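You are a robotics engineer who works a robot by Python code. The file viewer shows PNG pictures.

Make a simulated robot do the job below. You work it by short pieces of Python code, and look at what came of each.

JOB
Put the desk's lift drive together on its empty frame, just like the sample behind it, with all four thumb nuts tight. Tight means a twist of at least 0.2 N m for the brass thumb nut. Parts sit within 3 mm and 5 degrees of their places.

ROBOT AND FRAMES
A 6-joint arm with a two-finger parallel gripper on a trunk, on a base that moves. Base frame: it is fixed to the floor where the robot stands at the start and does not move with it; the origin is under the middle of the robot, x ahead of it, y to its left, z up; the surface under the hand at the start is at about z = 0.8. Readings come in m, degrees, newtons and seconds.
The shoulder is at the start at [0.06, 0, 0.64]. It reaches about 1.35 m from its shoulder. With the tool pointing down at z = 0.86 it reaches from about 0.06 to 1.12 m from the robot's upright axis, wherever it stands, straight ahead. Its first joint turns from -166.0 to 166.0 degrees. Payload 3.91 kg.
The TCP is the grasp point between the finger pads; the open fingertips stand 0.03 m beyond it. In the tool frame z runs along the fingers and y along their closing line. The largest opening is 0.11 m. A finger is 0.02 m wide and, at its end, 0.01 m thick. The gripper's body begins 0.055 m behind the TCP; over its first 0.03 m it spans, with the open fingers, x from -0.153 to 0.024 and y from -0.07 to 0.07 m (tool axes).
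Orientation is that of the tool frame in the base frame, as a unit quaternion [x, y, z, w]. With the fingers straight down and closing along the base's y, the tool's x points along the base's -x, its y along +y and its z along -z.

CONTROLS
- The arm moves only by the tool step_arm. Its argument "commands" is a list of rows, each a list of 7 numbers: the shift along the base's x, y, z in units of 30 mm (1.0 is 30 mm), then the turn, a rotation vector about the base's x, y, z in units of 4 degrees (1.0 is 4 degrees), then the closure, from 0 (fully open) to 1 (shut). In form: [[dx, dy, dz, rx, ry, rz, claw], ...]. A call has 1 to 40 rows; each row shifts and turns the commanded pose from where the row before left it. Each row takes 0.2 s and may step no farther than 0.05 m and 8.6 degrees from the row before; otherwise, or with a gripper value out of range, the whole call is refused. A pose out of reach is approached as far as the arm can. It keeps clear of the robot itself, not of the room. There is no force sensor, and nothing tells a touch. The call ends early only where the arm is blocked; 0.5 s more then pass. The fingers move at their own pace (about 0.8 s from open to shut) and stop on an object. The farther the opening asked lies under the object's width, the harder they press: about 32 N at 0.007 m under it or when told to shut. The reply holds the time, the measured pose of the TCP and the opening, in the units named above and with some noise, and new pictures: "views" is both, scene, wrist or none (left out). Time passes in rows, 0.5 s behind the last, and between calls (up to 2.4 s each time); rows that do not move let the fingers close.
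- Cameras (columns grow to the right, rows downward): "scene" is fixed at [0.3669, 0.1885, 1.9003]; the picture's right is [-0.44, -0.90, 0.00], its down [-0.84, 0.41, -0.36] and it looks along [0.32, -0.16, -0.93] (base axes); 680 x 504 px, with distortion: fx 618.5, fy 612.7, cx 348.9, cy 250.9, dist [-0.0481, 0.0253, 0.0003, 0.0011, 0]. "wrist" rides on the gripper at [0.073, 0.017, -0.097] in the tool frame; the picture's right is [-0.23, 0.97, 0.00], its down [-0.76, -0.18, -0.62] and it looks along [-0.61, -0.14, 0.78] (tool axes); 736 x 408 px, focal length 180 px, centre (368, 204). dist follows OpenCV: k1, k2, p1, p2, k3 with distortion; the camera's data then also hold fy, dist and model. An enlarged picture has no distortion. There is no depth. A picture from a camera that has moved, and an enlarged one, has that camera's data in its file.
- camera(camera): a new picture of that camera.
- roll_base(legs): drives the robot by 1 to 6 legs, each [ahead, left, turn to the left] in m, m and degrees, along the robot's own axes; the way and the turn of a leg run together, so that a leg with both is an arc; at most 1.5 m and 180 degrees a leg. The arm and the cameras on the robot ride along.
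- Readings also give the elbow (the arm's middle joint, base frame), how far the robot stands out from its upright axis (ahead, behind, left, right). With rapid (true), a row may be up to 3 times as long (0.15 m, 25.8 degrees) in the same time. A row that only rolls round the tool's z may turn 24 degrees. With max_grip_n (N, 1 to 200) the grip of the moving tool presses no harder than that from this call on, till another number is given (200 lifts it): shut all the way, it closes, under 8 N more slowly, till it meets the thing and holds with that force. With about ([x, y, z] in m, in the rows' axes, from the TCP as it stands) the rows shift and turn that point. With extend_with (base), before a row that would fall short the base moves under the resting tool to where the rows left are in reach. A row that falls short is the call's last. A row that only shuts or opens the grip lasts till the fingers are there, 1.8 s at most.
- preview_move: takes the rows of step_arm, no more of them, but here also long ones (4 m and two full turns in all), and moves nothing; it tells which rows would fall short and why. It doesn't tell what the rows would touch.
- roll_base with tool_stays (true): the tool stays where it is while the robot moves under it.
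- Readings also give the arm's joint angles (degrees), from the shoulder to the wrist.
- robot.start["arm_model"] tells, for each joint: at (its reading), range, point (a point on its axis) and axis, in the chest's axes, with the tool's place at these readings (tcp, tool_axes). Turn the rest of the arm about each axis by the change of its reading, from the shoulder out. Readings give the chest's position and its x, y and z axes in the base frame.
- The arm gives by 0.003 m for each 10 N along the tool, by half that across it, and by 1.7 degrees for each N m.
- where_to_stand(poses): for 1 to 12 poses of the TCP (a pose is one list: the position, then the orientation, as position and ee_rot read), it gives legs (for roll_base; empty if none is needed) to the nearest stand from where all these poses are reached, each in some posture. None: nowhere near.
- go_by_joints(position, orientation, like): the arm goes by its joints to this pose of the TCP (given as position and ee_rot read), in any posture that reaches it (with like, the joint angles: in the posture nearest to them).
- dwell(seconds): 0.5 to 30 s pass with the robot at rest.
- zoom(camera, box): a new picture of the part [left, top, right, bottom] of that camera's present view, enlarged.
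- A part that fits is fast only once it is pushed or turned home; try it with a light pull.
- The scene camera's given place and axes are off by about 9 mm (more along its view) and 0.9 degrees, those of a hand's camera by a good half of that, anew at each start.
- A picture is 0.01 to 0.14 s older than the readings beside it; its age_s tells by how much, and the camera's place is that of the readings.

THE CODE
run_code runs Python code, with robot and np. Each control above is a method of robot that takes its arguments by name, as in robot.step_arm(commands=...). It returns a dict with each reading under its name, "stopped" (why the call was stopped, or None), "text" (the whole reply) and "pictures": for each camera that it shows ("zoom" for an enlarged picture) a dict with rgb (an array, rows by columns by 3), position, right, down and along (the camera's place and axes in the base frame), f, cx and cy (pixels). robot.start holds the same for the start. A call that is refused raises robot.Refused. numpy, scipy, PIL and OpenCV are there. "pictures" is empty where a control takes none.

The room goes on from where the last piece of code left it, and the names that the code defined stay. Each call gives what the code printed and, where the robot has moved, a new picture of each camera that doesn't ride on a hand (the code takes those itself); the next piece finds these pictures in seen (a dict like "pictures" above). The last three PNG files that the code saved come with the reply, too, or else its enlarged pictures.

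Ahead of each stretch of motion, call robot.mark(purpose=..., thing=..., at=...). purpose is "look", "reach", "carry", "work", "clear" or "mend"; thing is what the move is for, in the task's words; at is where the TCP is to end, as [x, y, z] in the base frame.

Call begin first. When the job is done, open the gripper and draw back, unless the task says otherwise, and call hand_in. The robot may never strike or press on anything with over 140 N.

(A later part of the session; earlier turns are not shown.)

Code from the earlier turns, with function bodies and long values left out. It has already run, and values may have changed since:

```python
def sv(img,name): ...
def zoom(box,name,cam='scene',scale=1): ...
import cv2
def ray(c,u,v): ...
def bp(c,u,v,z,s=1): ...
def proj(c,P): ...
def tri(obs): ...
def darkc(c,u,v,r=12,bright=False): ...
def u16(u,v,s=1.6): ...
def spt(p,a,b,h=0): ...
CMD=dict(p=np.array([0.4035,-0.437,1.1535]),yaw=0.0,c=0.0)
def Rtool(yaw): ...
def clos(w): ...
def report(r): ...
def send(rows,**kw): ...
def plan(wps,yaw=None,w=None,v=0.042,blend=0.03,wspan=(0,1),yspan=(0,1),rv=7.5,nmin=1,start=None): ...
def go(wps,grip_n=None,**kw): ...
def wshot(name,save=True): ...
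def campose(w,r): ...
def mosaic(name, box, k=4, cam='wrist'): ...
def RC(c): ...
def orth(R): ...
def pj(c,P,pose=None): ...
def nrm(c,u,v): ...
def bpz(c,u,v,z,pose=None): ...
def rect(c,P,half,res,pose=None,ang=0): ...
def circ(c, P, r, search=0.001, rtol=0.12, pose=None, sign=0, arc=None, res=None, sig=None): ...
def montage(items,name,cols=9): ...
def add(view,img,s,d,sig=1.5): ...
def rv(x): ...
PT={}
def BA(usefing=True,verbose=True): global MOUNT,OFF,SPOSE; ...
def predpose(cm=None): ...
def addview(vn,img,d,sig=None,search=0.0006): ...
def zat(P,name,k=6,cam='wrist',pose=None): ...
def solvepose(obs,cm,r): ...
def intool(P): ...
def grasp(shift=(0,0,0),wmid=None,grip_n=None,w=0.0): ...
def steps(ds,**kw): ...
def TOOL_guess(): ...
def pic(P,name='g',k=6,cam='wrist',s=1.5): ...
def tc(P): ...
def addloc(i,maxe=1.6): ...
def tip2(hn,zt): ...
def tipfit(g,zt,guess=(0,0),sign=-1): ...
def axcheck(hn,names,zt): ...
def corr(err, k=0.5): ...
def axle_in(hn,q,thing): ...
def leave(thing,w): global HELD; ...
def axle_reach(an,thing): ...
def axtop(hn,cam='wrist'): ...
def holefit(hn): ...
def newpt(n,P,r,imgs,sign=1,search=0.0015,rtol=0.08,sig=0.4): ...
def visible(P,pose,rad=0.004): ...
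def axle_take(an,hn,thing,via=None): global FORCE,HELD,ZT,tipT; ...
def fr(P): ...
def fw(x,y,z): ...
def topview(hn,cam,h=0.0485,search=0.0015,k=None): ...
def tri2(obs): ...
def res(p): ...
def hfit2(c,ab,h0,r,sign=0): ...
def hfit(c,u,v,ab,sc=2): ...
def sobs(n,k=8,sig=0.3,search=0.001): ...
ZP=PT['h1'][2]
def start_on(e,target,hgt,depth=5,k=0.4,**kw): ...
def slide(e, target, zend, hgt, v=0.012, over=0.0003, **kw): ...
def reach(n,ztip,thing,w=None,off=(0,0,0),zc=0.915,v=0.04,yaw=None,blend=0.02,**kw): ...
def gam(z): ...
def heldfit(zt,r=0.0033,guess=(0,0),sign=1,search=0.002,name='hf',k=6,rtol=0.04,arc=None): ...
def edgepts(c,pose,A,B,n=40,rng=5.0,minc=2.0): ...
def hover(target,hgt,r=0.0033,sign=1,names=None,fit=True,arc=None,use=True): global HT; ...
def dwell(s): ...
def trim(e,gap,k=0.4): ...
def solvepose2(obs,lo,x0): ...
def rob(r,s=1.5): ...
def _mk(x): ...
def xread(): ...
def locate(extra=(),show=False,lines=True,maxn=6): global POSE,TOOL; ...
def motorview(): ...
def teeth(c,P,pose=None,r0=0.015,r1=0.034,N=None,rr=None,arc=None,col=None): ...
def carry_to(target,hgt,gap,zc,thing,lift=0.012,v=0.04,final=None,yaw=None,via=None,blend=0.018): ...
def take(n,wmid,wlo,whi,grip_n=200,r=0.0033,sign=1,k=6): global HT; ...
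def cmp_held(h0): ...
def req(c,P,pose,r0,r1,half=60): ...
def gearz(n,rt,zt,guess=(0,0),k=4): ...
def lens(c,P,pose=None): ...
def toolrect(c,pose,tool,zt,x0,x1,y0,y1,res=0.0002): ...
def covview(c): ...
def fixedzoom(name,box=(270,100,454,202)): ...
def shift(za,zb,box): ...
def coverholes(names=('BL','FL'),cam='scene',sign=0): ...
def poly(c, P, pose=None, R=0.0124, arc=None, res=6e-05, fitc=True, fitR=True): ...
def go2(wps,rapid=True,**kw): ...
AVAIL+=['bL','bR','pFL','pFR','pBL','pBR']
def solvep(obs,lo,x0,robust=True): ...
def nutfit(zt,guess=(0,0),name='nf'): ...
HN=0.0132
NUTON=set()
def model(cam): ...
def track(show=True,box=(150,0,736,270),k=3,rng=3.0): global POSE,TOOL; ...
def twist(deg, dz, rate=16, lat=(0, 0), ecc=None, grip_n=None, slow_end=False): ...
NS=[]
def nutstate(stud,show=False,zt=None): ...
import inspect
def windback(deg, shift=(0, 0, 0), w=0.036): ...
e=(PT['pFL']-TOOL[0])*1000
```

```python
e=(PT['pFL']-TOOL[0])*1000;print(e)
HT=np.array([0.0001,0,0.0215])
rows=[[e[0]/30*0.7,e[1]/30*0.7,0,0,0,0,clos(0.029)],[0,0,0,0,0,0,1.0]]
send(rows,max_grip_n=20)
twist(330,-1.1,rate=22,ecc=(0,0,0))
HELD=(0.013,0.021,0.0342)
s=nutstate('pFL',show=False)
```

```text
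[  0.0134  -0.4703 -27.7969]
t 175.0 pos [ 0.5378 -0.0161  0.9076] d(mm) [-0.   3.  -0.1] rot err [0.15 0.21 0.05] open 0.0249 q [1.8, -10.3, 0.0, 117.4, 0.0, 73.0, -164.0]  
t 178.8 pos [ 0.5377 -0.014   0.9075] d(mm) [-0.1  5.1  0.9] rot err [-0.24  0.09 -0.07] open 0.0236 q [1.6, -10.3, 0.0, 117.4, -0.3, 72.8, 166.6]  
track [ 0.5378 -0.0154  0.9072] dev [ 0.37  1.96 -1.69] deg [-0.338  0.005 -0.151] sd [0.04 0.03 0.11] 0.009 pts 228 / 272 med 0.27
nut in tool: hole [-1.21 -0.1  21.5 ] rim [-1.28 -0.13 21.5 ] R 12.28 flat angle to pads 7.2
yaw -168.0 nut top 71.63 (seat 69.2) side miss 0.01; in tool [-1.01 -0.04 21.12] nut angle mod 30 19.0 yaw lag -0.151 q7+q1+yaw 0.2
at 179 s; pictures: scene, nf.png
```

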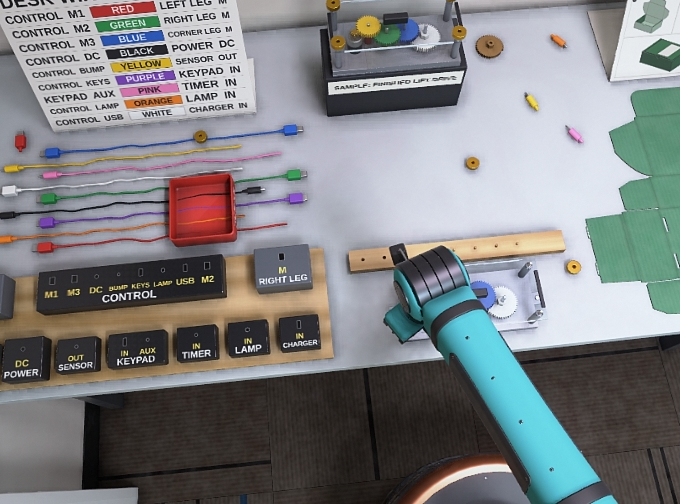

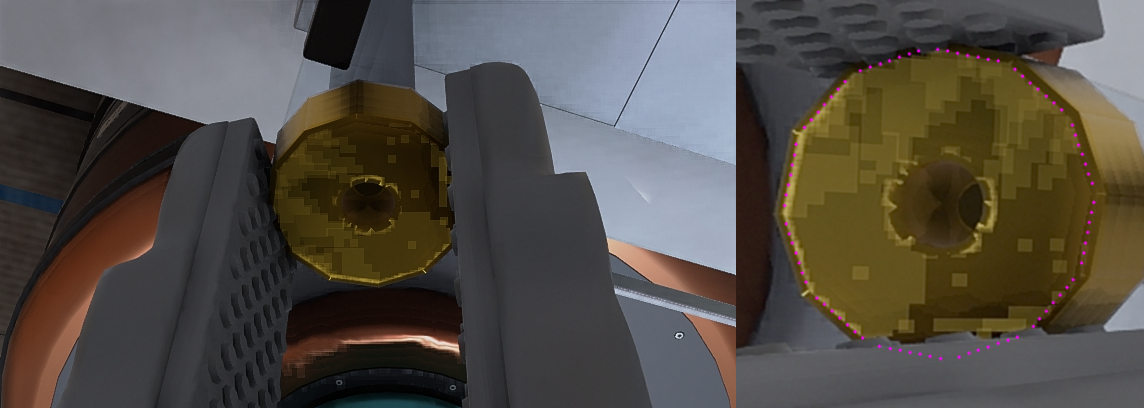

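```python
def stroke(stud,deg=330,back=330,pitch=0.95,grip_n=20,zin=21.8,show=False):
    global HELD
    e=(PT[stud]-TOOL[0])*1000
    HELD=None
    windback(back,shift=(0.4*e[0],0.4*e[1],0))
    s=nutstate(stud)
    e=(PT[stud]-TOOL[0])*1000;dz=float(np.clip(zin-s['T'][2]*1000,-0.6,0.6))
    send([[e[0]/30*0.7,e[1]/30*0.7,dz/30*0.5,0,0,0,clos(0.029)],[0,0,0,0,0,0,1.0]],max_grip_n=grip_n)
    twist(deg,-pitch*deg/360,rate=22,ecc=(0,0,0))
    HELD=(0.013,0.021,0.0342)
    return nutstate(stud,show=show)
s=stroke('pFL')
```

```text
t 183.0 pos [ 0.5373 -0.0154  0.9082] d(mm) [-0.1  3.8  1.6] rot err [-0.11  0.02  0.17] open 0.0366 q [1.7, -10.3, 0.0, 117.5, -0.1, 72.9, -163.8]  
track [ 0.5371 -0.0151  0.907 ] dev [ 0.08  2.4  -1.84] deg [-0.157  0.143  0.206] sd [0.07 0.05 0.11] 0.008 pts 197 / 224 med 0.26
nut in tool: hole [-0.46  0.59 21.5 ] rim [-0.45  0.59 21.5 ] R 13.07 flat angle to pads 6.6
yaw 162.0 nut top 71.71 (seat 69.2) side miss 0.08; in tool [-0.09  0.7  20.9 ] nut angle mod 30 18.8 yaw lag 0.206 q7+q1+yaw -0.1
t 184.2 pos [ 0.5378 -0.0159  0.9081] d(mm) [0.6 3.8 1.2] rot err [-0.1   0.13  0.17] open 0.0247 q [1.8, -10.2, 0.0, 117.4, -0.1, 73.0, -163.8]  
t 187.9 pos [ 0.5363 -0.015   0.9061] d(mm) [-0.9  4.7  0.1] rot err [-0.23 -0.02  0.06] open 0.0244 q [1.7, -10.4, 0.0, 117.7, -0.2, 72.6, 166.3]  
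track [ 0.5369 -0.0156  0.9059] dev [ 0.06  2.31 -2.38] deg [-0.294 -0.077  0.262] sd [0.04 0.04 0.11] 0.009 pts 221 / 272 med 0.29
nut in tool: hole [-0.52 -0.18 21.5 ] rim [-0.6  -0.18 21.5 ] R 12.34 flat angle to pads 9.7
yaw -168.0 nut top 70.76 (seat 69.2) side miss 0.01; in tool [-0.09 -0.04 20.73] nut angle mod 30 21.9 yaw lag 0.262 q7+q1+yaw -0.0
at 188 s; pictures: scene, nf.png
```

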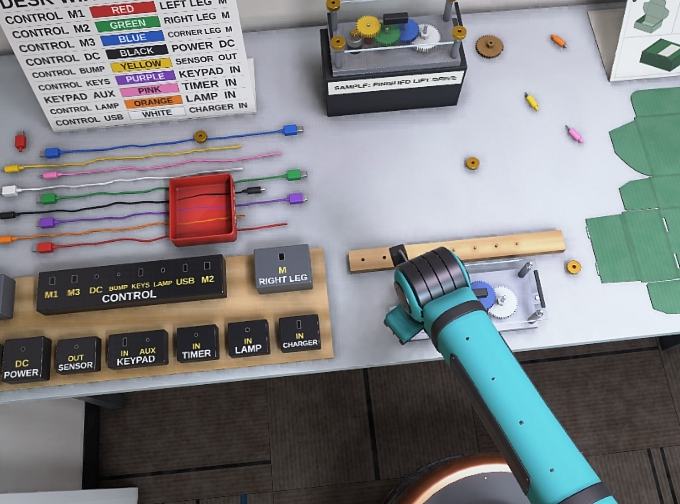

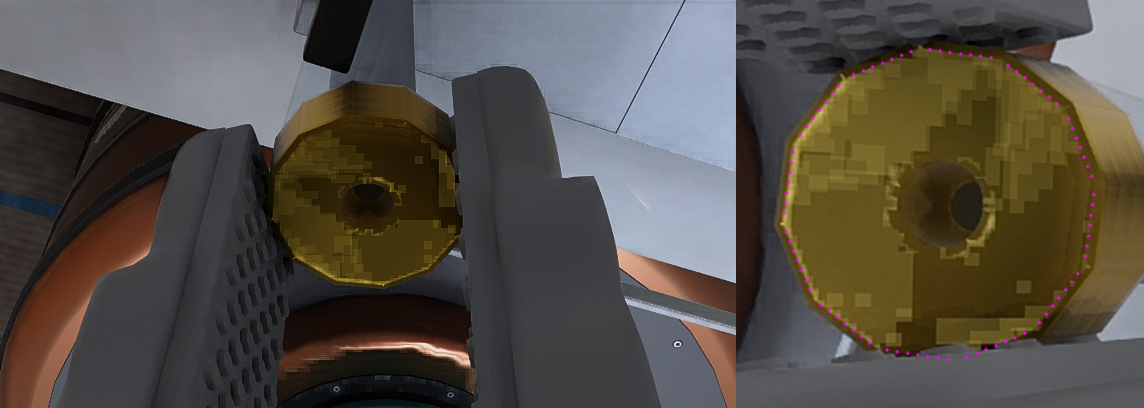

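```python
s=stroke('pFL')
```

```text
t 192.0 pos [ 0.5364 -0.0152  0.9065] d(mm) [-0.8  4.5  0.5] rot err [-0.11  0.02  0.05] open 0.0357 q [1.8, -10.3, 0.0, 117.6, 0.0, 72.7, -163.9]  
track [ 0.5368 -0.0161  0.9063] dev [ 0.08  1.92 -2.03] deg [-0.173  0.009 -0.032] sd [0.06 0.05 0.12] 0.008 pts 197 / 223 med 0.3
nut in tool: hole [-0.48 -0.32 21.5 ] rim [-0.48 -0.33 21.5 ] R 13.06 flat angle to pads 10.0
yaw 162.0 nut top 70.79 (seat 69.2) side miss 0.12; in tool [-0.21 -0.24 21.06] nut angle mod 30 22.0 yaw lag -0.032 q7+q1+yaw -0.1
t 192.9 pos [ 0.5362 -0.0152  0.9063] d(mm) [-0.9  4.3 -0. ] rot err [-0.1   0.13 -0.19] open 0.025 q [1.8, -10.3, 0.0, 117.6, -0.1, 72.8, -163.7]  
t 196.6 pos [ 0.5388 -0.0152  0.9065] d(mm) [1.7 4.3 1. ] rot err [-0.24  0.09  0.06] open 0.025 q [1.7, -10.4, 0.0, 117.7, -0.3, 72.5, 166.4]  
track [ 0.5368 -0.0156  0.9052] dev [ 0.02  2.11 -2.53] deg [-0.351 -0.029  0.2  ] sd [0.04 0.03 0.11] 0.009 pts 219 / 268 med 0.26
nut in tool: hole [-0.24 -0.14 21.5 ] rim [-0.29 -0.14 21.5 ] R 12.32 flat angle to pads 10.8
yaw -168.0 nut top 69.77 (seat 69.2) side miss 0.02; in tool [ 0.04 -0.05 21.  ] nut angle mod 30 23.0 yaw lag 0.2 q7+q1+yaw 0.1
at 197 s; pictures: scene, nf.png
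```

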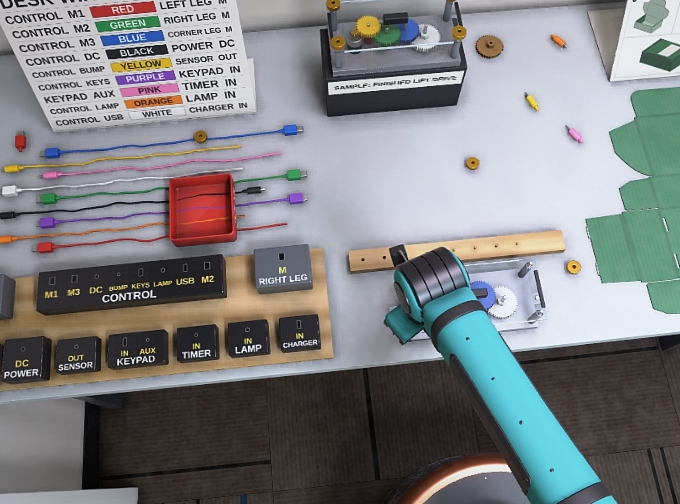

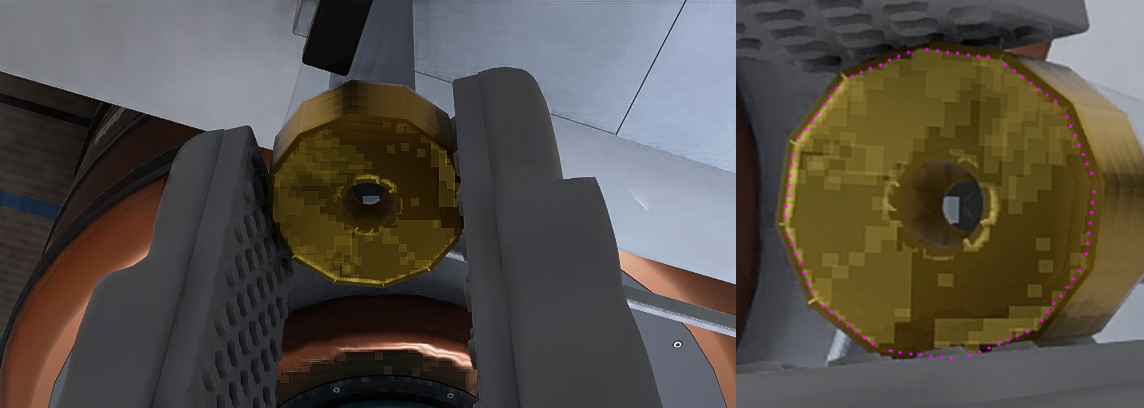

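```python
s=stroke('pFL',deg=150,back=300)
```

```text
t 200.3 pos [ 0.5393 -0.0153  0.9065] d(mm) [2.2 4.2 1. ] rot err [ 0.36 -0.04  0.2 ] open 0.0359 q [1.9, -10.3, 0.0, 117.7, 0.3, 72.5, -134.3]  
track [ 0.5372 -0.0155  0.9051] dev [ 0.43  2.24 -2.63] deg [ 0.122  0.031 -0.348] sd [0.05 0.06 0.08] 0.019 pts 157 / 179 med 0.3
nut in tool: hole [-0.3   0.27 21.5 ] rim [-0.3   0.27 21.5 ] R 13.05 flat angle to pads 10.3
yaw 132.0 nut top 69.58 (seat 69.2) side miss 0.09; in tool [-0.05  0.35 21.09] nut angle mod 30 21.9 yaw lag -0.348 q7+q1+yaw -0.4
t 201.4 pos [ 0.536  -0.0163  0.9054] d(mm) [-0.9  3.4 -0.4] rot err [ 0.21 -0.09 -0.01] open 0.0247 q [1.9, -10.5, 0.0, 117.8, 0.2, 72.4, -134.0]  
t 203.4 pos [ 0.536  -0.0167  0.9049] d(mm) [-0.9  3.  -0.5] rot err [ 0.15  0.21 -0.06] open 0.0235 q [1.9, -10.4, 0.0, 117.8, 0.2, 72.6, 16.0]  
track [ 0.5364 -0.0156  0.9044] dev [-0.12  2.33 -3.29] deg [0.202 0.016 0.353] sd [0.13 0.07 0.24] 0.024 pts 151 / 179 med 0.15
nut in tool: hole [-0.99 -0.18 21.5 ] rim [-0.97 -0.19 21.5 ] R 13.1 flat angle to pads -9.0
yaw -18.0 nut top 69.20 (seat 69.2) side miss 0.03; in tool [-0.5  -0.04 20.71] nut angle mod 30 3.4 yaw lag 0.353 q7+q1+yaw -0.1
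at 203 s; pictures: scene, nf.png
```

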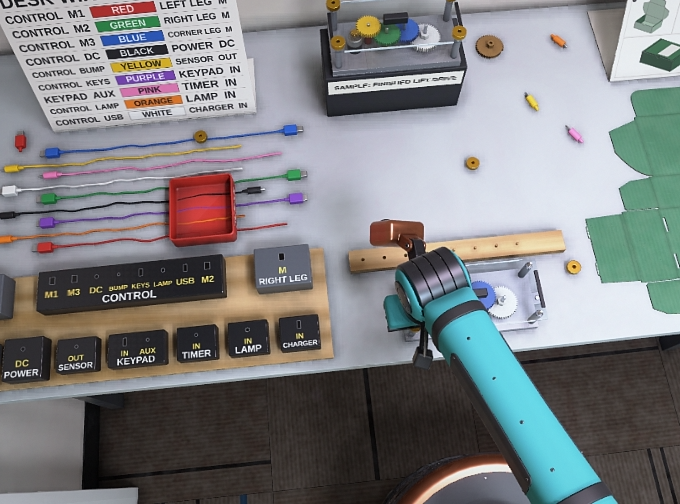

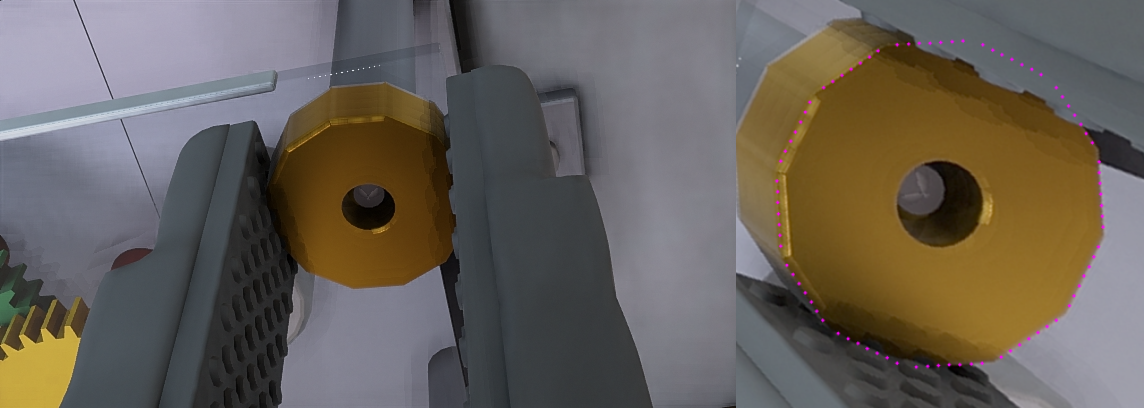

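```python
twist(20,-0.03,rate=7,ecc=(0,0,0))
s=nutstate('pFL')
```

```text
t 204.6 pos [ 0.5361 -0.0165  0.9049] d(mm) [-0.8  3.2 -0.4] rot err [ 0.15  0.07 -0.28] open 0.0235 q [1.9, -10.3, 0.0, 117.8, 0.3, 72.6, 36.3]  
track [ 0.5365 -0.0154  0.9043] dev [ 0.02  2.46 -3.33] deg [0.19  0.033 0.085] sd [0.1  0.11 0.24] 0.02 pts 134 / 155 med 0.3
nut in tool: hole [-0.99 -0.19 21.5 ] rim [-0.95 -0.19 21.5 ] R 13.08 flat angle to pads -7.7
yaw -38.0 nut top 69.17 (seat 69.2) side miss 0.05; in tool [-0.47 -0.04 20.67] nut angle mod 30 14.3 yaw lag 0.085 q7+q1+yaw 0.2
at 205 s; pictures: scene, nf.png
```

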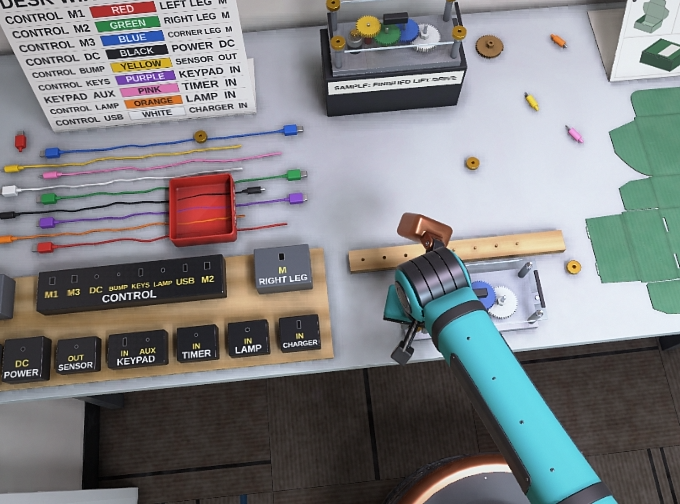

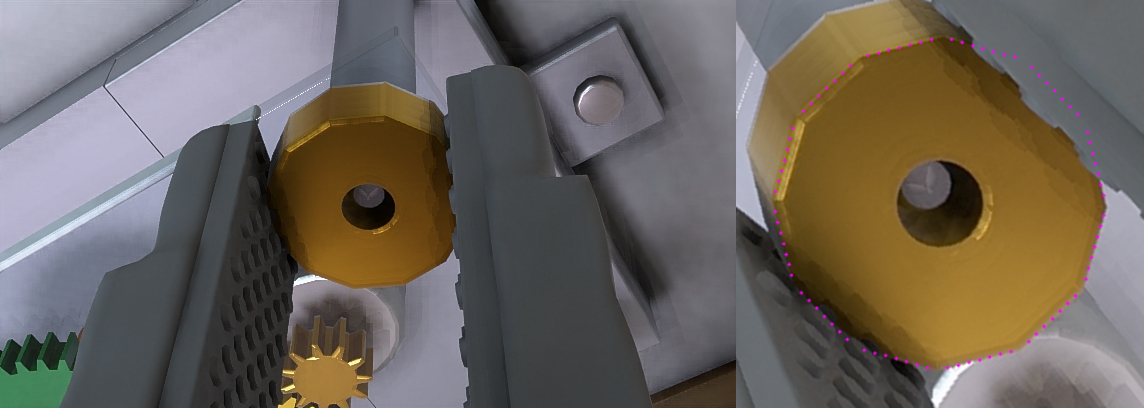

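```python
twist(40,-0.06,rate=8,ecc=(0,0,0))
s=nutstate('pFL')
```

```text
t 206.2 pos [ 0.5372 -0.0148  0.9049] d(mm) [ 0.3  4.9 -0.4] rot err [ 0.16  0.02 -0.07] open 0.0235 q [1.9, -10.4, 0.0, 117.8, 0.2, 72.5, 76.1]  
track [ 0.5367 -0.015   0.9045] dev [ 0.26  2.9  -3.07] deg [ 0.079 -0.035  0.576] sd [0.08 0.13 0.13] 0.039 pts 151 / 171 med 0.31
nut in tool: hole [-0.98 -0.18 21.5 ] rim [-0.97 -0.18 21.5 ] R 13.08 flat angle to pads -8.3
yaw -78.0 nut top 68.92 (seat 69.2) side miss 0.01; in tool [-0.74 -0.11 21.12] nut angle mod 30 4.3 yaw lag 0.576 q7+q1+yaw -0.0
at 206 s; pictures: scene, nf.png
```

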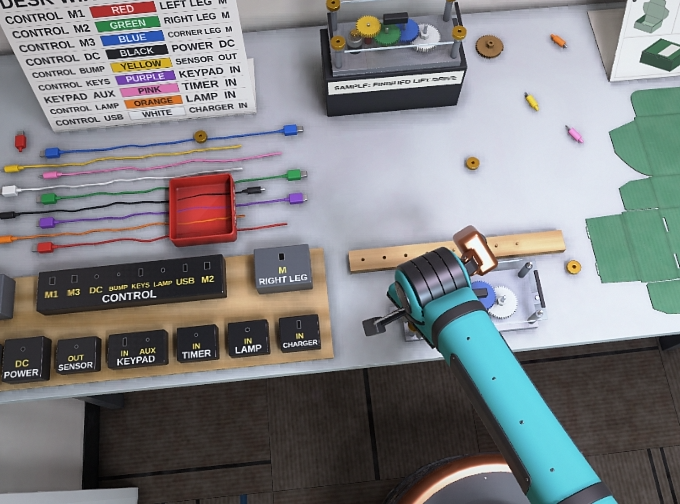

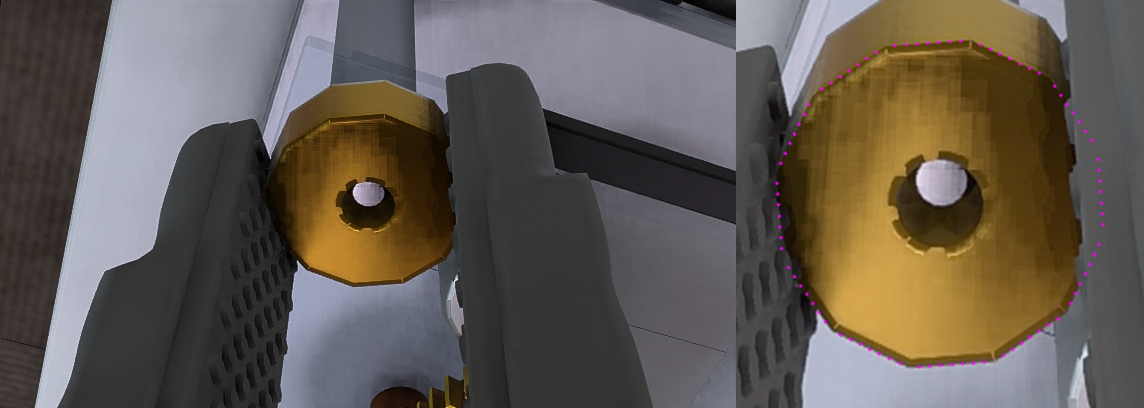

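```python
twist(40,-0.06,rate=8,ecc=(0,0,0))
s=nutstate('pFL')
```

```text
t 207.8 pos [ 0.538  -0.0149  0.9052] d(mm) [ 1.1  4.8 -0. ] rot err [-0.12  0.2   0.26] open 0.0234 q [1.8, -10.3, 0.0, 117.7, -0.1, 72.7, 115.9]  
track [ 0.5368 -0.0157  0.9042] dev [ 0.29  2.17 -3.25] deg [-0.078 -0.257  1.07 ] sd [0.05 0.06 0.11] 0.017 pts 168 / 189 med 0.29
nut in tool: hole [-0.37 -0.23 21.5 ] rim [-0.37 -0.21 21.5 ] R 13.08 flat angle to pads -5.0
yaw -118.0 nut top 68.93 (seat 69.2) side miss 0.01; in tool [ 0.01 -0.1  20.87] nut angle mod 30 28.1 yaw lag 1.07 q7+q1+yaw -0.3
at 208 s; pictures: scene, nf.png
```

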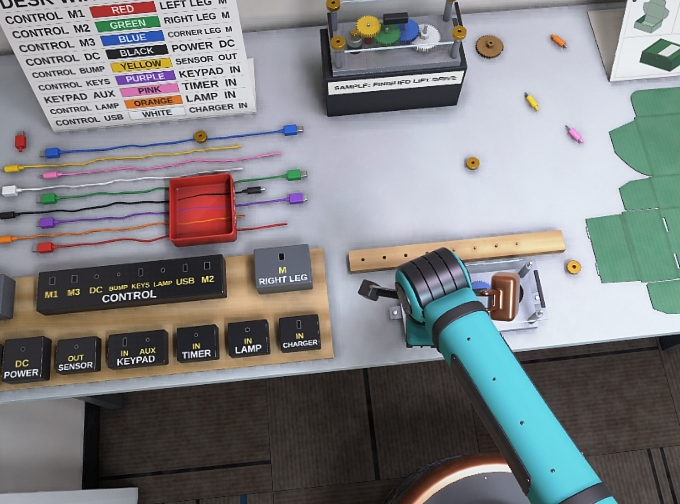

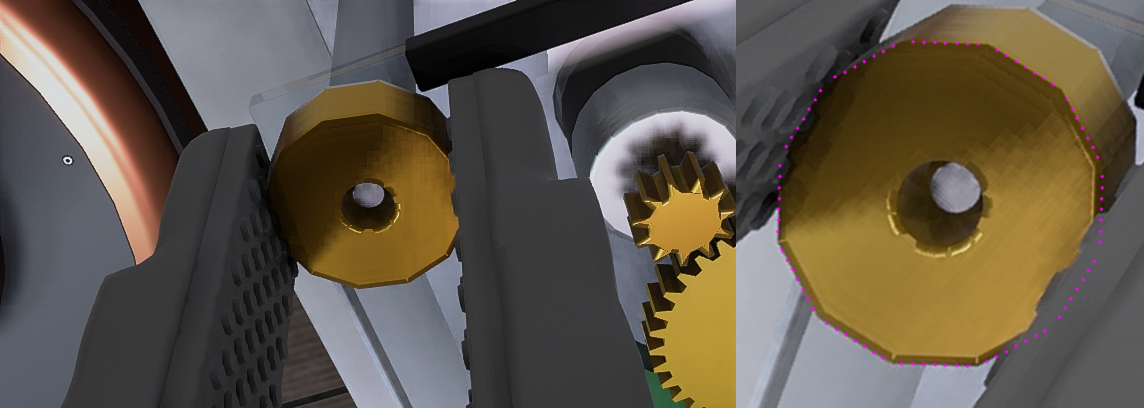

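```python
twist(10,0,rate=4,ecc=(0,0,0))
s=nutstate('pFL')
```

```text
t 209.2 pos [ 0.5378 -0.0151  0.9052] d(mm) [ 0.9  4.6 -0. ] rot err [-0.25  0.26  0.62] open 0.025 q [1.8, -10.3, 0.0, 117.7, -0.2, 72.7, 125.8]  
track [ 0.5366 -0.016   0.9042] dev [ 0.15  1.89 -3.3 ] deg [-0.305  0.191  0.546] sd [0.05 0.08 0.11] 0.022 pts 160 / 178 med 0.29
nut in tool: hole [-0.27 -0.16 21.5 ] rim [-0.25 -0.36 21.5 ] R 12.85 flat angle to pads 6.0
yaw -128.0 nut top 69.43 (seat 69.2) side miss 0.02; in tool [ 0.45 -0.04 20.32] nut angle mod 30 28.6 yaw lag 0.546 q7+q1+yaw -0.4
at 209 s; pictures: scene, nf.png
```

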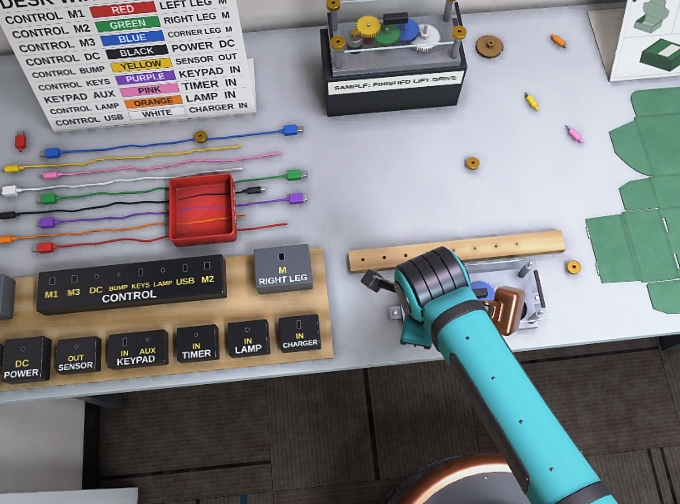

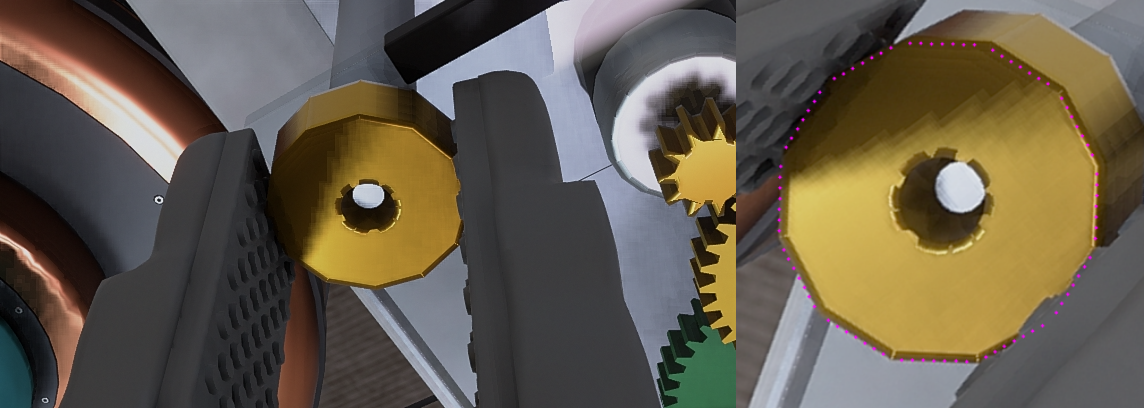

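```python
x0=[track(show=False) for i in range(2)]
leave('thumb nut',0.038)
s=nutstate('pFL',show=True)
x1=[track(show=False) for i in range(1)]
```

```text
track [ 0.5366 -0.016   0.9042] dev [ 0.13  1.9  -3.32] deg [-0.312  0.177  0.549] sd [0.05 0.08 0.11] 0.022 pts 161 / 178 med 0.29
track [ 0.5366 -0.016   0.9042] dev [ 0.15  1.9  -3.31] deg [-0.301  0.184  0.545] sd [0.05 0.08 0.11] 0.022 pts 162 / 178 med 0.3
t 209.8 pos [ 0.5377 -0.0148  0.905 ] d(mm) [ 0.8  4.9 -0.2] rot err [0.36 0.05 0.05] open 0.0376 q [1.9, -10.3, 0.0, 117.8, 0.3, 72.5, 126.0]  
track [ 0.5365 -0.0158  0.9041] dev [ 0.03  2.15 -3.37] deg [0.118 0.064 0.026] sd [0.05 0.07 0.11] 0.022 pts 165 / 193 med 0.27
nut in tool: hole [-0.3  0.1 21.5] rim [-0.23  0.11 21.5 ] R 12.46 flat angle to pads 5.1
yaw -128.0 nut top 68.93 (seat 69.2) side miss 0.01; in tool [ 0.19  0.23 20.76] nut angle mod 30 27.1 yaw lag 0.026 q7+q1+yaw -0.1
track [ 0.5365 -0.0157  0.9041] dev [ 0.04  2.17 -3.35] deg [0.111 0.071 0.022] sd [0.05 0.07 0.11] 0.022 pts 165 / 193 med 0.27
at 210 s; pictures: scene, track.png, nf.png
```

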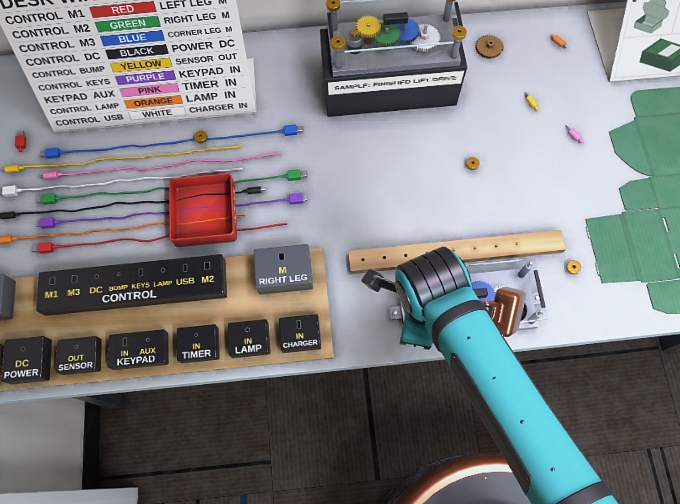

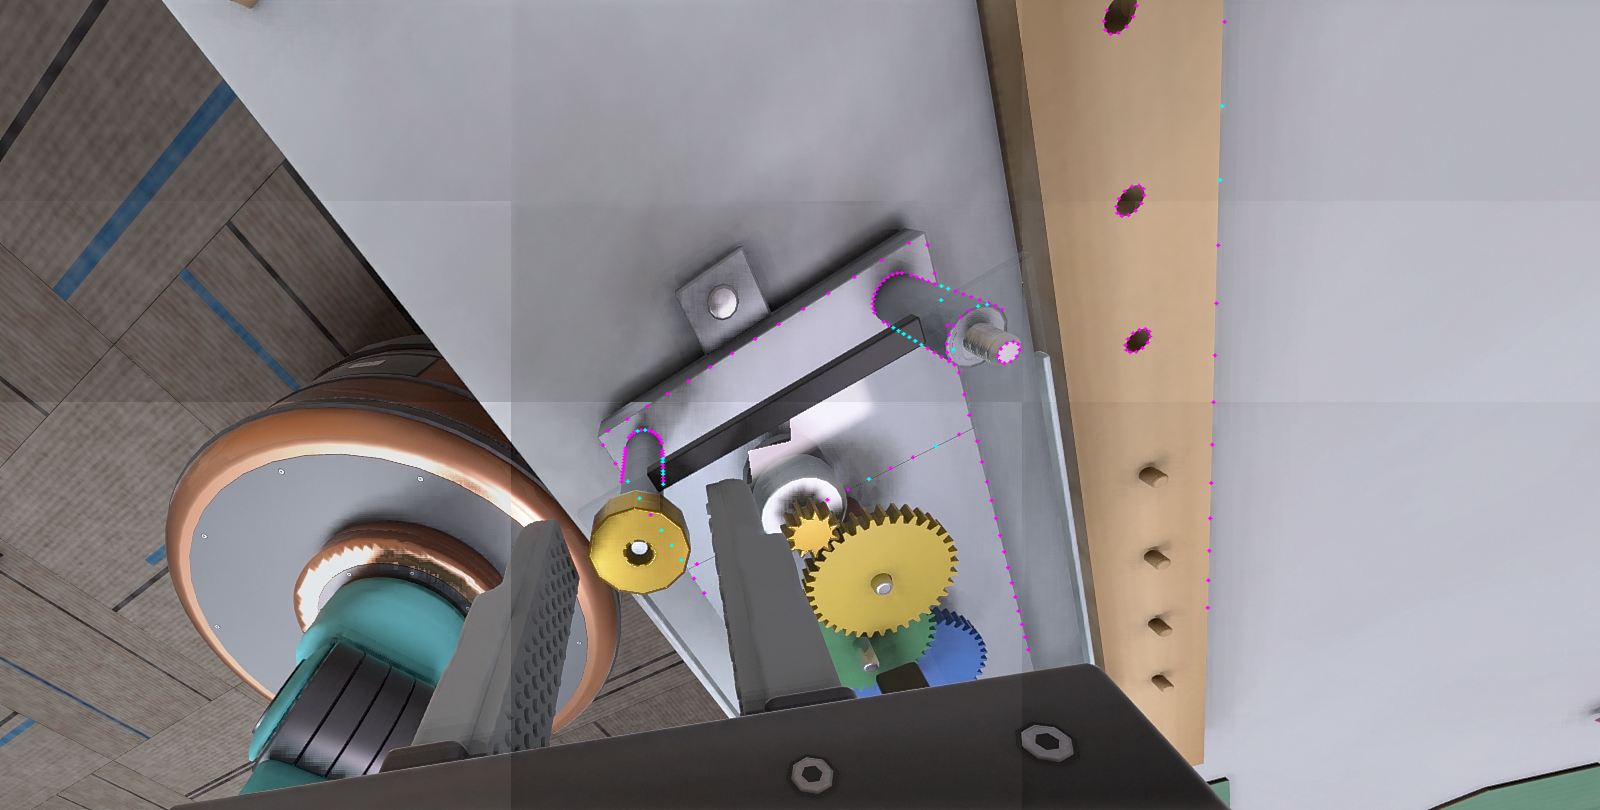

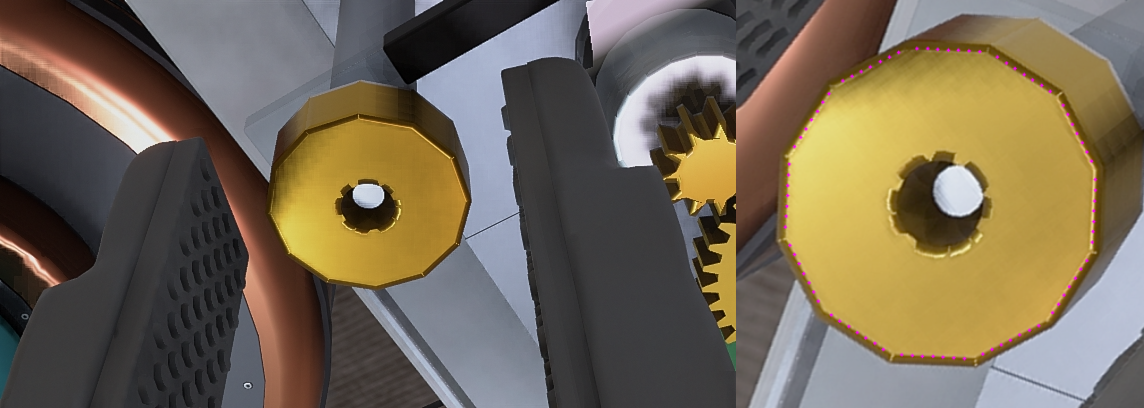

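```python
def reachnut(n,yaw,zc=0.932,v=0.04,rv=16,yspan=(0.07,0.8),via=(),dry=False):
    a=PT[n];p=CMD['p'].copy();zt=a[2]+0.022
    e=tc([a[0],a[1],zt]);z=zc-OFF[2]
    rows=plan([p+[0,0,0.014]],v=0.008);st=dict(p=p+[0,0,0.014],yaw=CMD['yaw'],c=CMD['c'])
    rows+=plan([[p[0],p[1],z]]+[[q[0],q[1],z] for q in via]+[[e[0],e[1],z],e+[0,0,0.006]],start=st,blend=0.035,v=v,w=0.040,yaw=yaw,yspan=yspan,rv=rv)
    rows+=[[0,0,-0.006/0.03*f,0,0,0,rows[-1][6]] for f in (0.65,0.35)]
    if dry:
        P=p+np.cumsum(np.array(rows)[:,:3],0)*0.03;Y=CMD['yaw']+np.cumsum(np.array(rows)[:,5])*4
        for q,y in zip(P,Y): print(fr(q+OFF).round(0),round(y))
        print(robot.preview_move(commands=[[float(x) for x in r] for r in rows])['text']);return
    robot.mark(purpose='reach',thing='thumb nut',at=[float(a[0]),float(a[1]),float(zt)])
    send(rows,rapid=bool(np.abs(np.array(rows)[:,5]).max()*4>8.4))
    locate([n]);print('top in tool',intool(PT[n])*1000)
reachnut('nutB',86.3,dry=True)
```

```text
[ 14.  12. 100.] -128
[ 14.  12. 107.] -128
[ 15.  14. 115.] -128
[ 23.  30. 117.] -128
[ 33.  51. 118.] -116
[ 44.  73. 118.] -101
[ 55.  94. 118.] -85
[ 66. 115. 118.] -70
[ 77. 137. 118.] -54
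[ 87. 158. 118.] -39
[ 98. 180. 118.] -23
[109. 201. 118.] -8
[120. 223. 118.] 8
[131. 244. 118.] 23
[141. 266. 118.] 38
[152. 287. 118.] 54
[163. 308. 118.] 69
[174. 329. 114.] 85
[180. 343.  96.] 86
[181. 344.  72.] 86
[181. 344.  48.] 86
[181. 344.  32.] 86
[181. 344.  26.] 86
[181. 344.  23.] 86
[181. 344.  20.] 86
every row is in reach
at 210 s; pictures: scene
```

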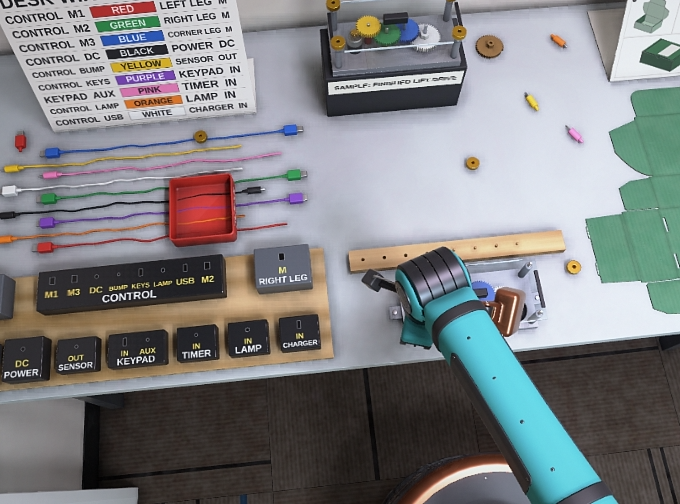

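```python
reachnut('nutB',86.3)
z=zat(PT['nutB'],'nb',pose=POSE,k=6);q=poly(z,PT['nutB'],POSE,R=0.0129);print(q['ang'],q['R'],intool(q['P'])*1000)
sv(np.hstack([z['rgb'],cv2.resize(q['vis'],(408,408))]),'nb.png')
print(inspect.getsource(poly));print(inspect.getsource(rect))
```

```text
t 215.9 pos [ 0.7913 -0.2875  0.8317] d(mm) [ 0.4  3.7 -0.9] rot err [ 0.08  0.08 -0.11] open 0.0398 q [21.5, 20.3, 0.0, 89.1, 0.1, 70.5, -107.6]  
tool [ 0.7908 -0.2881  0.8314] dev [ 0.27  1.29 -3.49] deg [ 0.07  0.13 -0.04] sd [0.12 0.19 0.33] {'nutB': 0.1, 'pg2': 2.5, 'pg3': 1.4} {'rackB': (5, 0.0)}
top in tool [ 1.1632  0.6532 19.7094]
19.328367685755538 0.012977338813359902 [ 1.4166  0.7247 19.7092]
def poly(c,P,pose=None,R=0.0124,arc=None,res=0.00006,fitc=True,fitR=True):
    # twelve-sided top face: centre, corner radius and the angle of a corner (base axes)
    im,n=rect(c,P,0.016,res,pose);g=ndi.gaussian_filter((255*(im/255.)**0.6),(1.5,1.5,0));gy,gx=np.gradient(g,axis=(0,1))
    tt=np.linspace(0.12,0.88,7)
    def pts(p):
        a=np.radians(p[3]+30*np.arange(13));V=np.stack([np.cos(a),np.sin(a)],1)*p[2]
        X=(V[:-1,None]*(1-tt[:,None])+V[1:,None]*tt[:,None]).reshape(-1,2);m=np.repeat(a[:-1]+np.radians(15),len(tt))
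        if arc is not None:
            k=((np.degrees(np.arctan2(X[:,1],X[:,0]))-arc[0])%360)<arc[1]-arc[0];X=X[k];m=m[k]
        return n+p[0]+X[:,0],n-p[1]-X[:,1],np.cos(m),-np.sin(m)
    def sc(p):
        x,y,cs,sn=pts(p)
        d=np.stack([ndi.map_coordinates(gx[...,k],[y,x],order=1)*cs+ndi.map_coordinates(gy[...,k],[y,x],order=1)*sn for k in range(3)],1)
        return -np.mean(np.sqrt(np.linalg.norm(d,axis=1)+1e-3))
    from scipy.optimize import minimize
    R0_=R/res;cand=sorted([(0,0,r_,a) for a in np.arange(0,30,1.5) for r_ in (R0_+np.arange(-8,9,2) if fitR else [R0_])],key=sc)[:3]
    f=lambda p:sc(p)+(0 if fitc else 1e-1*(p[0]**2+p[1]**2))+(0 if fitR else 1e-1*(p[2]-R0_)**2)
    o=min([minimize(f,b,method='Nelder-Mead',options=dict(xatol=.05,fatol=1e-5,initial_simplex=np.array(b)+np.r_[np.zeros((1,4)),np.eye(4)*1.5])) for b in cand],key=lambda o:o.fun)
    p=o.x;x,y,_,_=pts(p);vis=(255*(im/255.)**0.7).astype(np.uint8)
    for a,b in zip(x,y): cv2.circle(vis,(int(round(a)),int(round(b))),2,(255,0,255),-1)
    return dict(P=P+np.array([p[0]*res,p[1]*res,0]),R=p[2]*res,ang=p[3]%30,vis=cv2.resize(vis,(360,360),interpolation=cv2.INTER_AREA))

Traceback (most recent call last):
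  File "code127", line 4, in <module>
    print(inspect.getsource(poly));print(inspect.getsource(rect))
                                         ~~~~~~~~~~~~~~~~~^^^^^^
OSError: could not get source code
at 216 s; pictures: scene, nb.png
```

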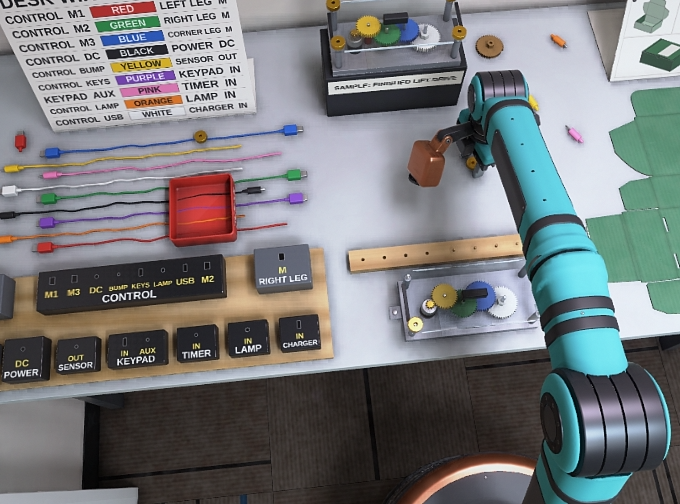

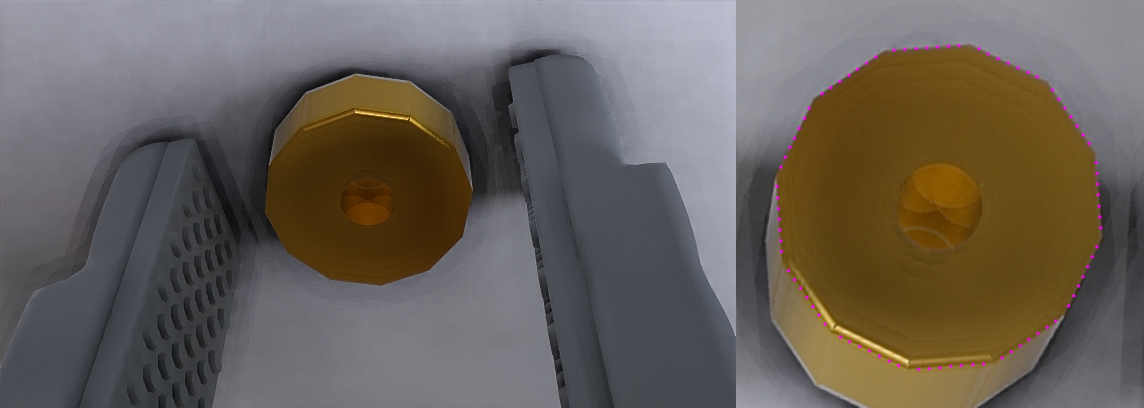

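```python
sh=TOOL[1]@np.array([0.0012,0.0007,-0.0015])
grasp(sh,wmid=0.032,grip_n=20)
send([[0,0,0,0,0,0,1.0]])
locate(['nutB'])
T=intool(PT['nutB']);t,rel=nutfit(T[2],(T[0],T[1]))
```

```text
t 217.1 pos [ 0.7893 -0.2881  0.8333] d(mm) [-0.8  4.2 -0.8] rot err [ 0.16 -0.01 -0.11] open 0.0247 q [21.6, 20.1, 0.0, 89.2, 0.2, 70.4, -107.8]  
t 217.4 pos [ 0.7894 -0.288   0.8333] d(mm) [-0.7  4.3 -0.8] rot err [ 0.08  0.08 -0.11] open 0.0247 q [21.6, 20.1, 0.0, 89.2, 0.2, 70.4, -107.8]  
tool [ 0.7898 -0.2886  0.8328] dev [ 0.08  1.93 -3.57] deg [ 0.03 -0.   -0.01] sd [0.12 0.19 0.32] {'nutB': 0.0, 'pg2': 1.0, 'pg3': 0.8} {'rackB': (5, 0.3)}
nut in tool: hole [ 0.75 -0.18 21.13] rim [ 0.79 -0.18 21.13] R 13.05 flat angle to pads 7.8
at 217 s; pictures: scene, nf.png
```

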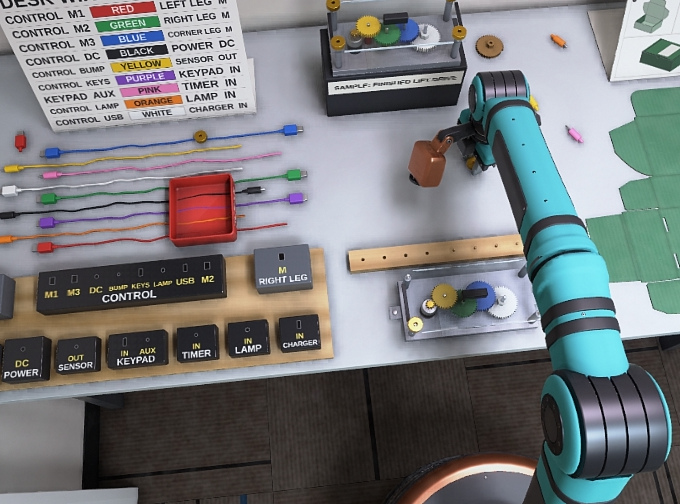

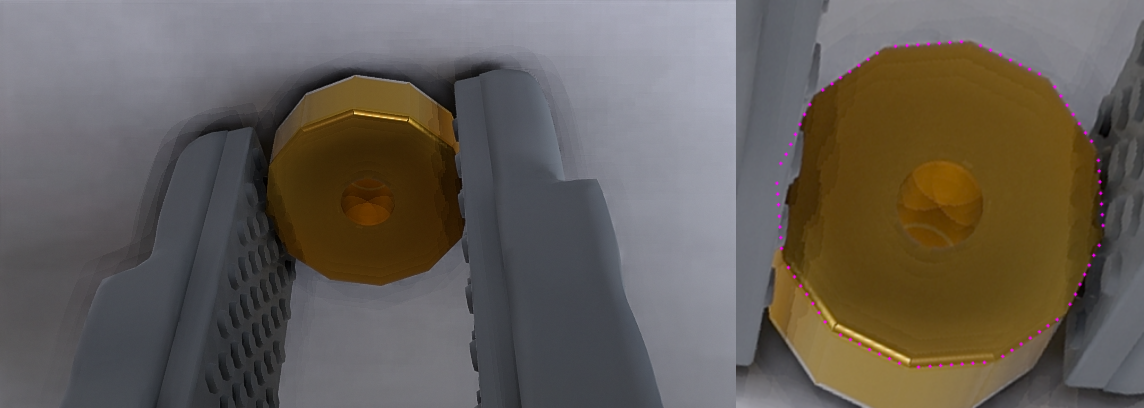

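```python
HT=np.array([0.00100,-0.0001,0.0208]);AVAIL.remove('nutB');HELD=(0.013,0.020,0.034)
carry_to(PT['pBR'],HN,0.007,ZP+0.086,'thumb nut',lift=0.005,v=0.03,yaw=139,final=list(PT['pBR']+[0,0,0.028]))
x=track()
t,rel=nutfit(HT[2],(HT[0],HT[1]))
e=(TOOL[0]+TOOL[1]@(t+[0,0,HN])-PT['pBR'])*1000;print('err',e)
```

```text
t 220.8 pos [ 0.5451 -0.246   0.9209] d(mm) [-0.2  4.6  0.4] rot err [ 0.19  0.17 -0.11] open 0.0247 q [27.0, -4.3, 0.0, 110.2, 0.0, 74.1, -165.9]  
track [ 0.5438 -0.2471  0.9221] dev [-1.15  1.76 -0.72] deg [-0.175  0.283 -0.085] sd [0.11 0.1  0.14] 0.015 pts 195 / 231 med 0.34
nut in tool: hole [ 0.99 -0.1  20.8 ] rim [ 1.01 -0.1  20.8 ] R 13.0 flat angle to pads 7.5
err [-0.8147  1.4585  7.4742]
at 221 s; pictures: scene, track.png, nf.png
```

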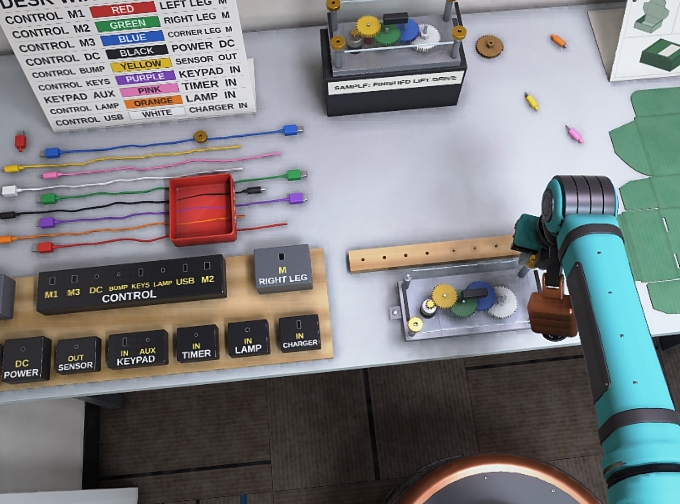

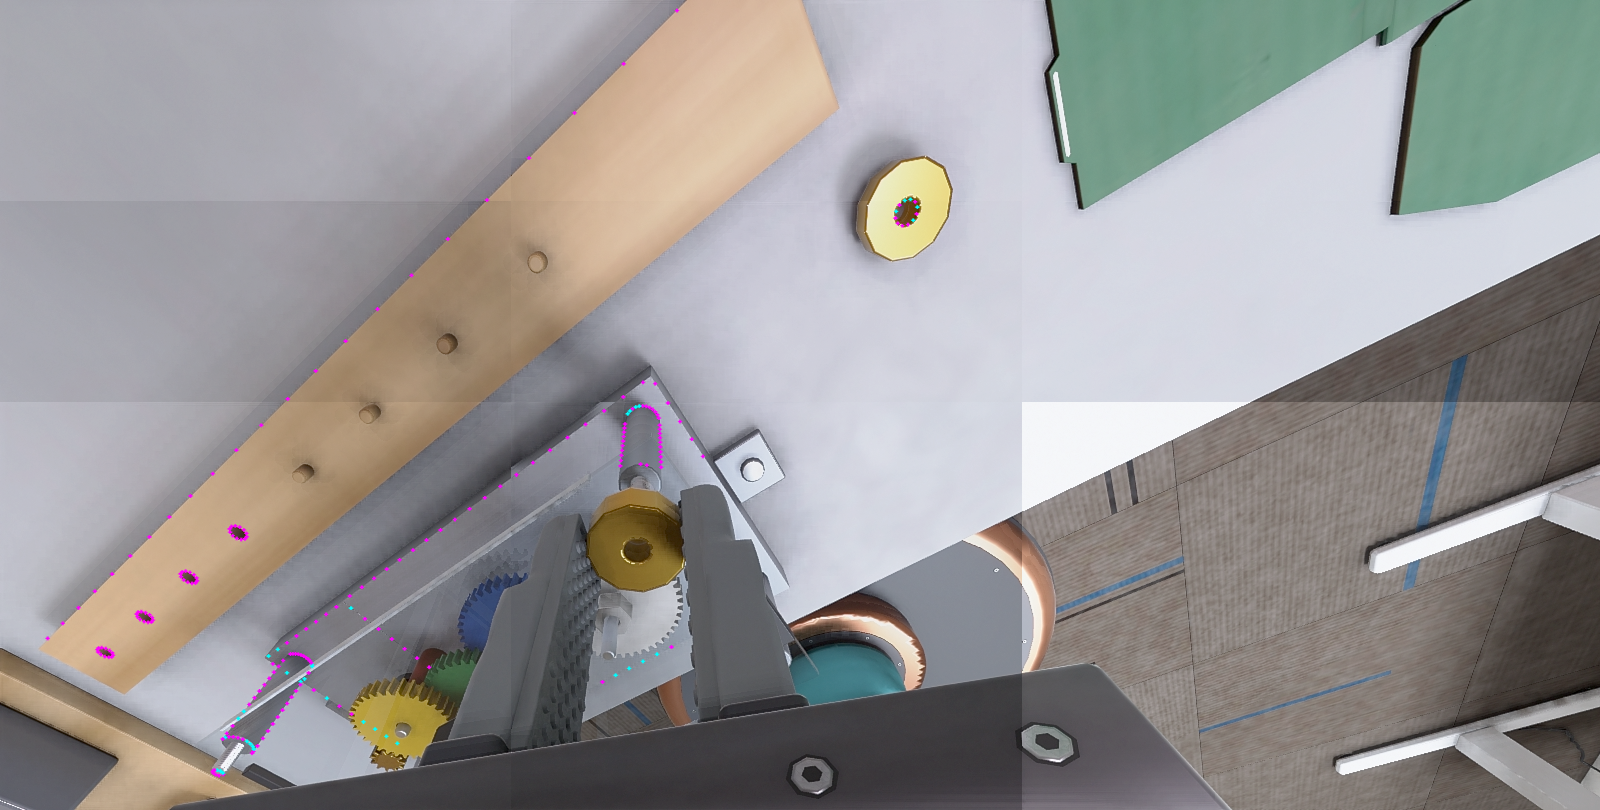

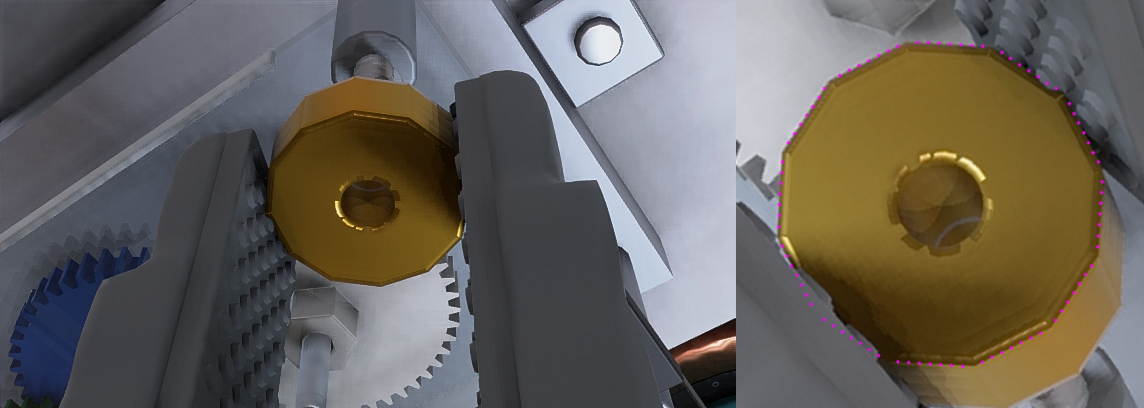

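```python
def nuterr(stud,show=False):
    x=track(show=show);t,rel=nutfit(HT[2],(HT[0],HT[1]))
    e=(TOOL[0]+TOOL[1]@(t+[0,0,HN])-PT[stud])*1000;print('err',e.round(2));return e
c=corr(e,0.25);print(c)
steps([(c[0],c[1],-3.0),(0,0,-2.0)])
e=nuterr('pBR')
```

```text
[ 0.7025 -1.1676]
t 221.5 pos [ 0.5449 -0.2477  0.9152] d(mm) [-1.1  4.1 -0.3] rot err [ 0.19  0.17 -0.11] open 0.0247 q [27.1, -4.0, 0.0, 110.6, 0.0, 73.5, -165.9]  
track [ 0.5448 -0.2479  0.9171] dev [-0.83  2.15 -0.69] deg [-0.2    0.261 -0.128] sd [0.12 0.11 0.14] 0.015 pts 188 / 215 med 0.35
nut in tool: hole [ 1.01 -0.11 20.8 ] rim [ 1.01 -0.1  20.8 ] R 13.0 flat angle to pads 7.4
err [0.22 0.65 2.51]
at 222 s; pictures: scene, nf.png
```

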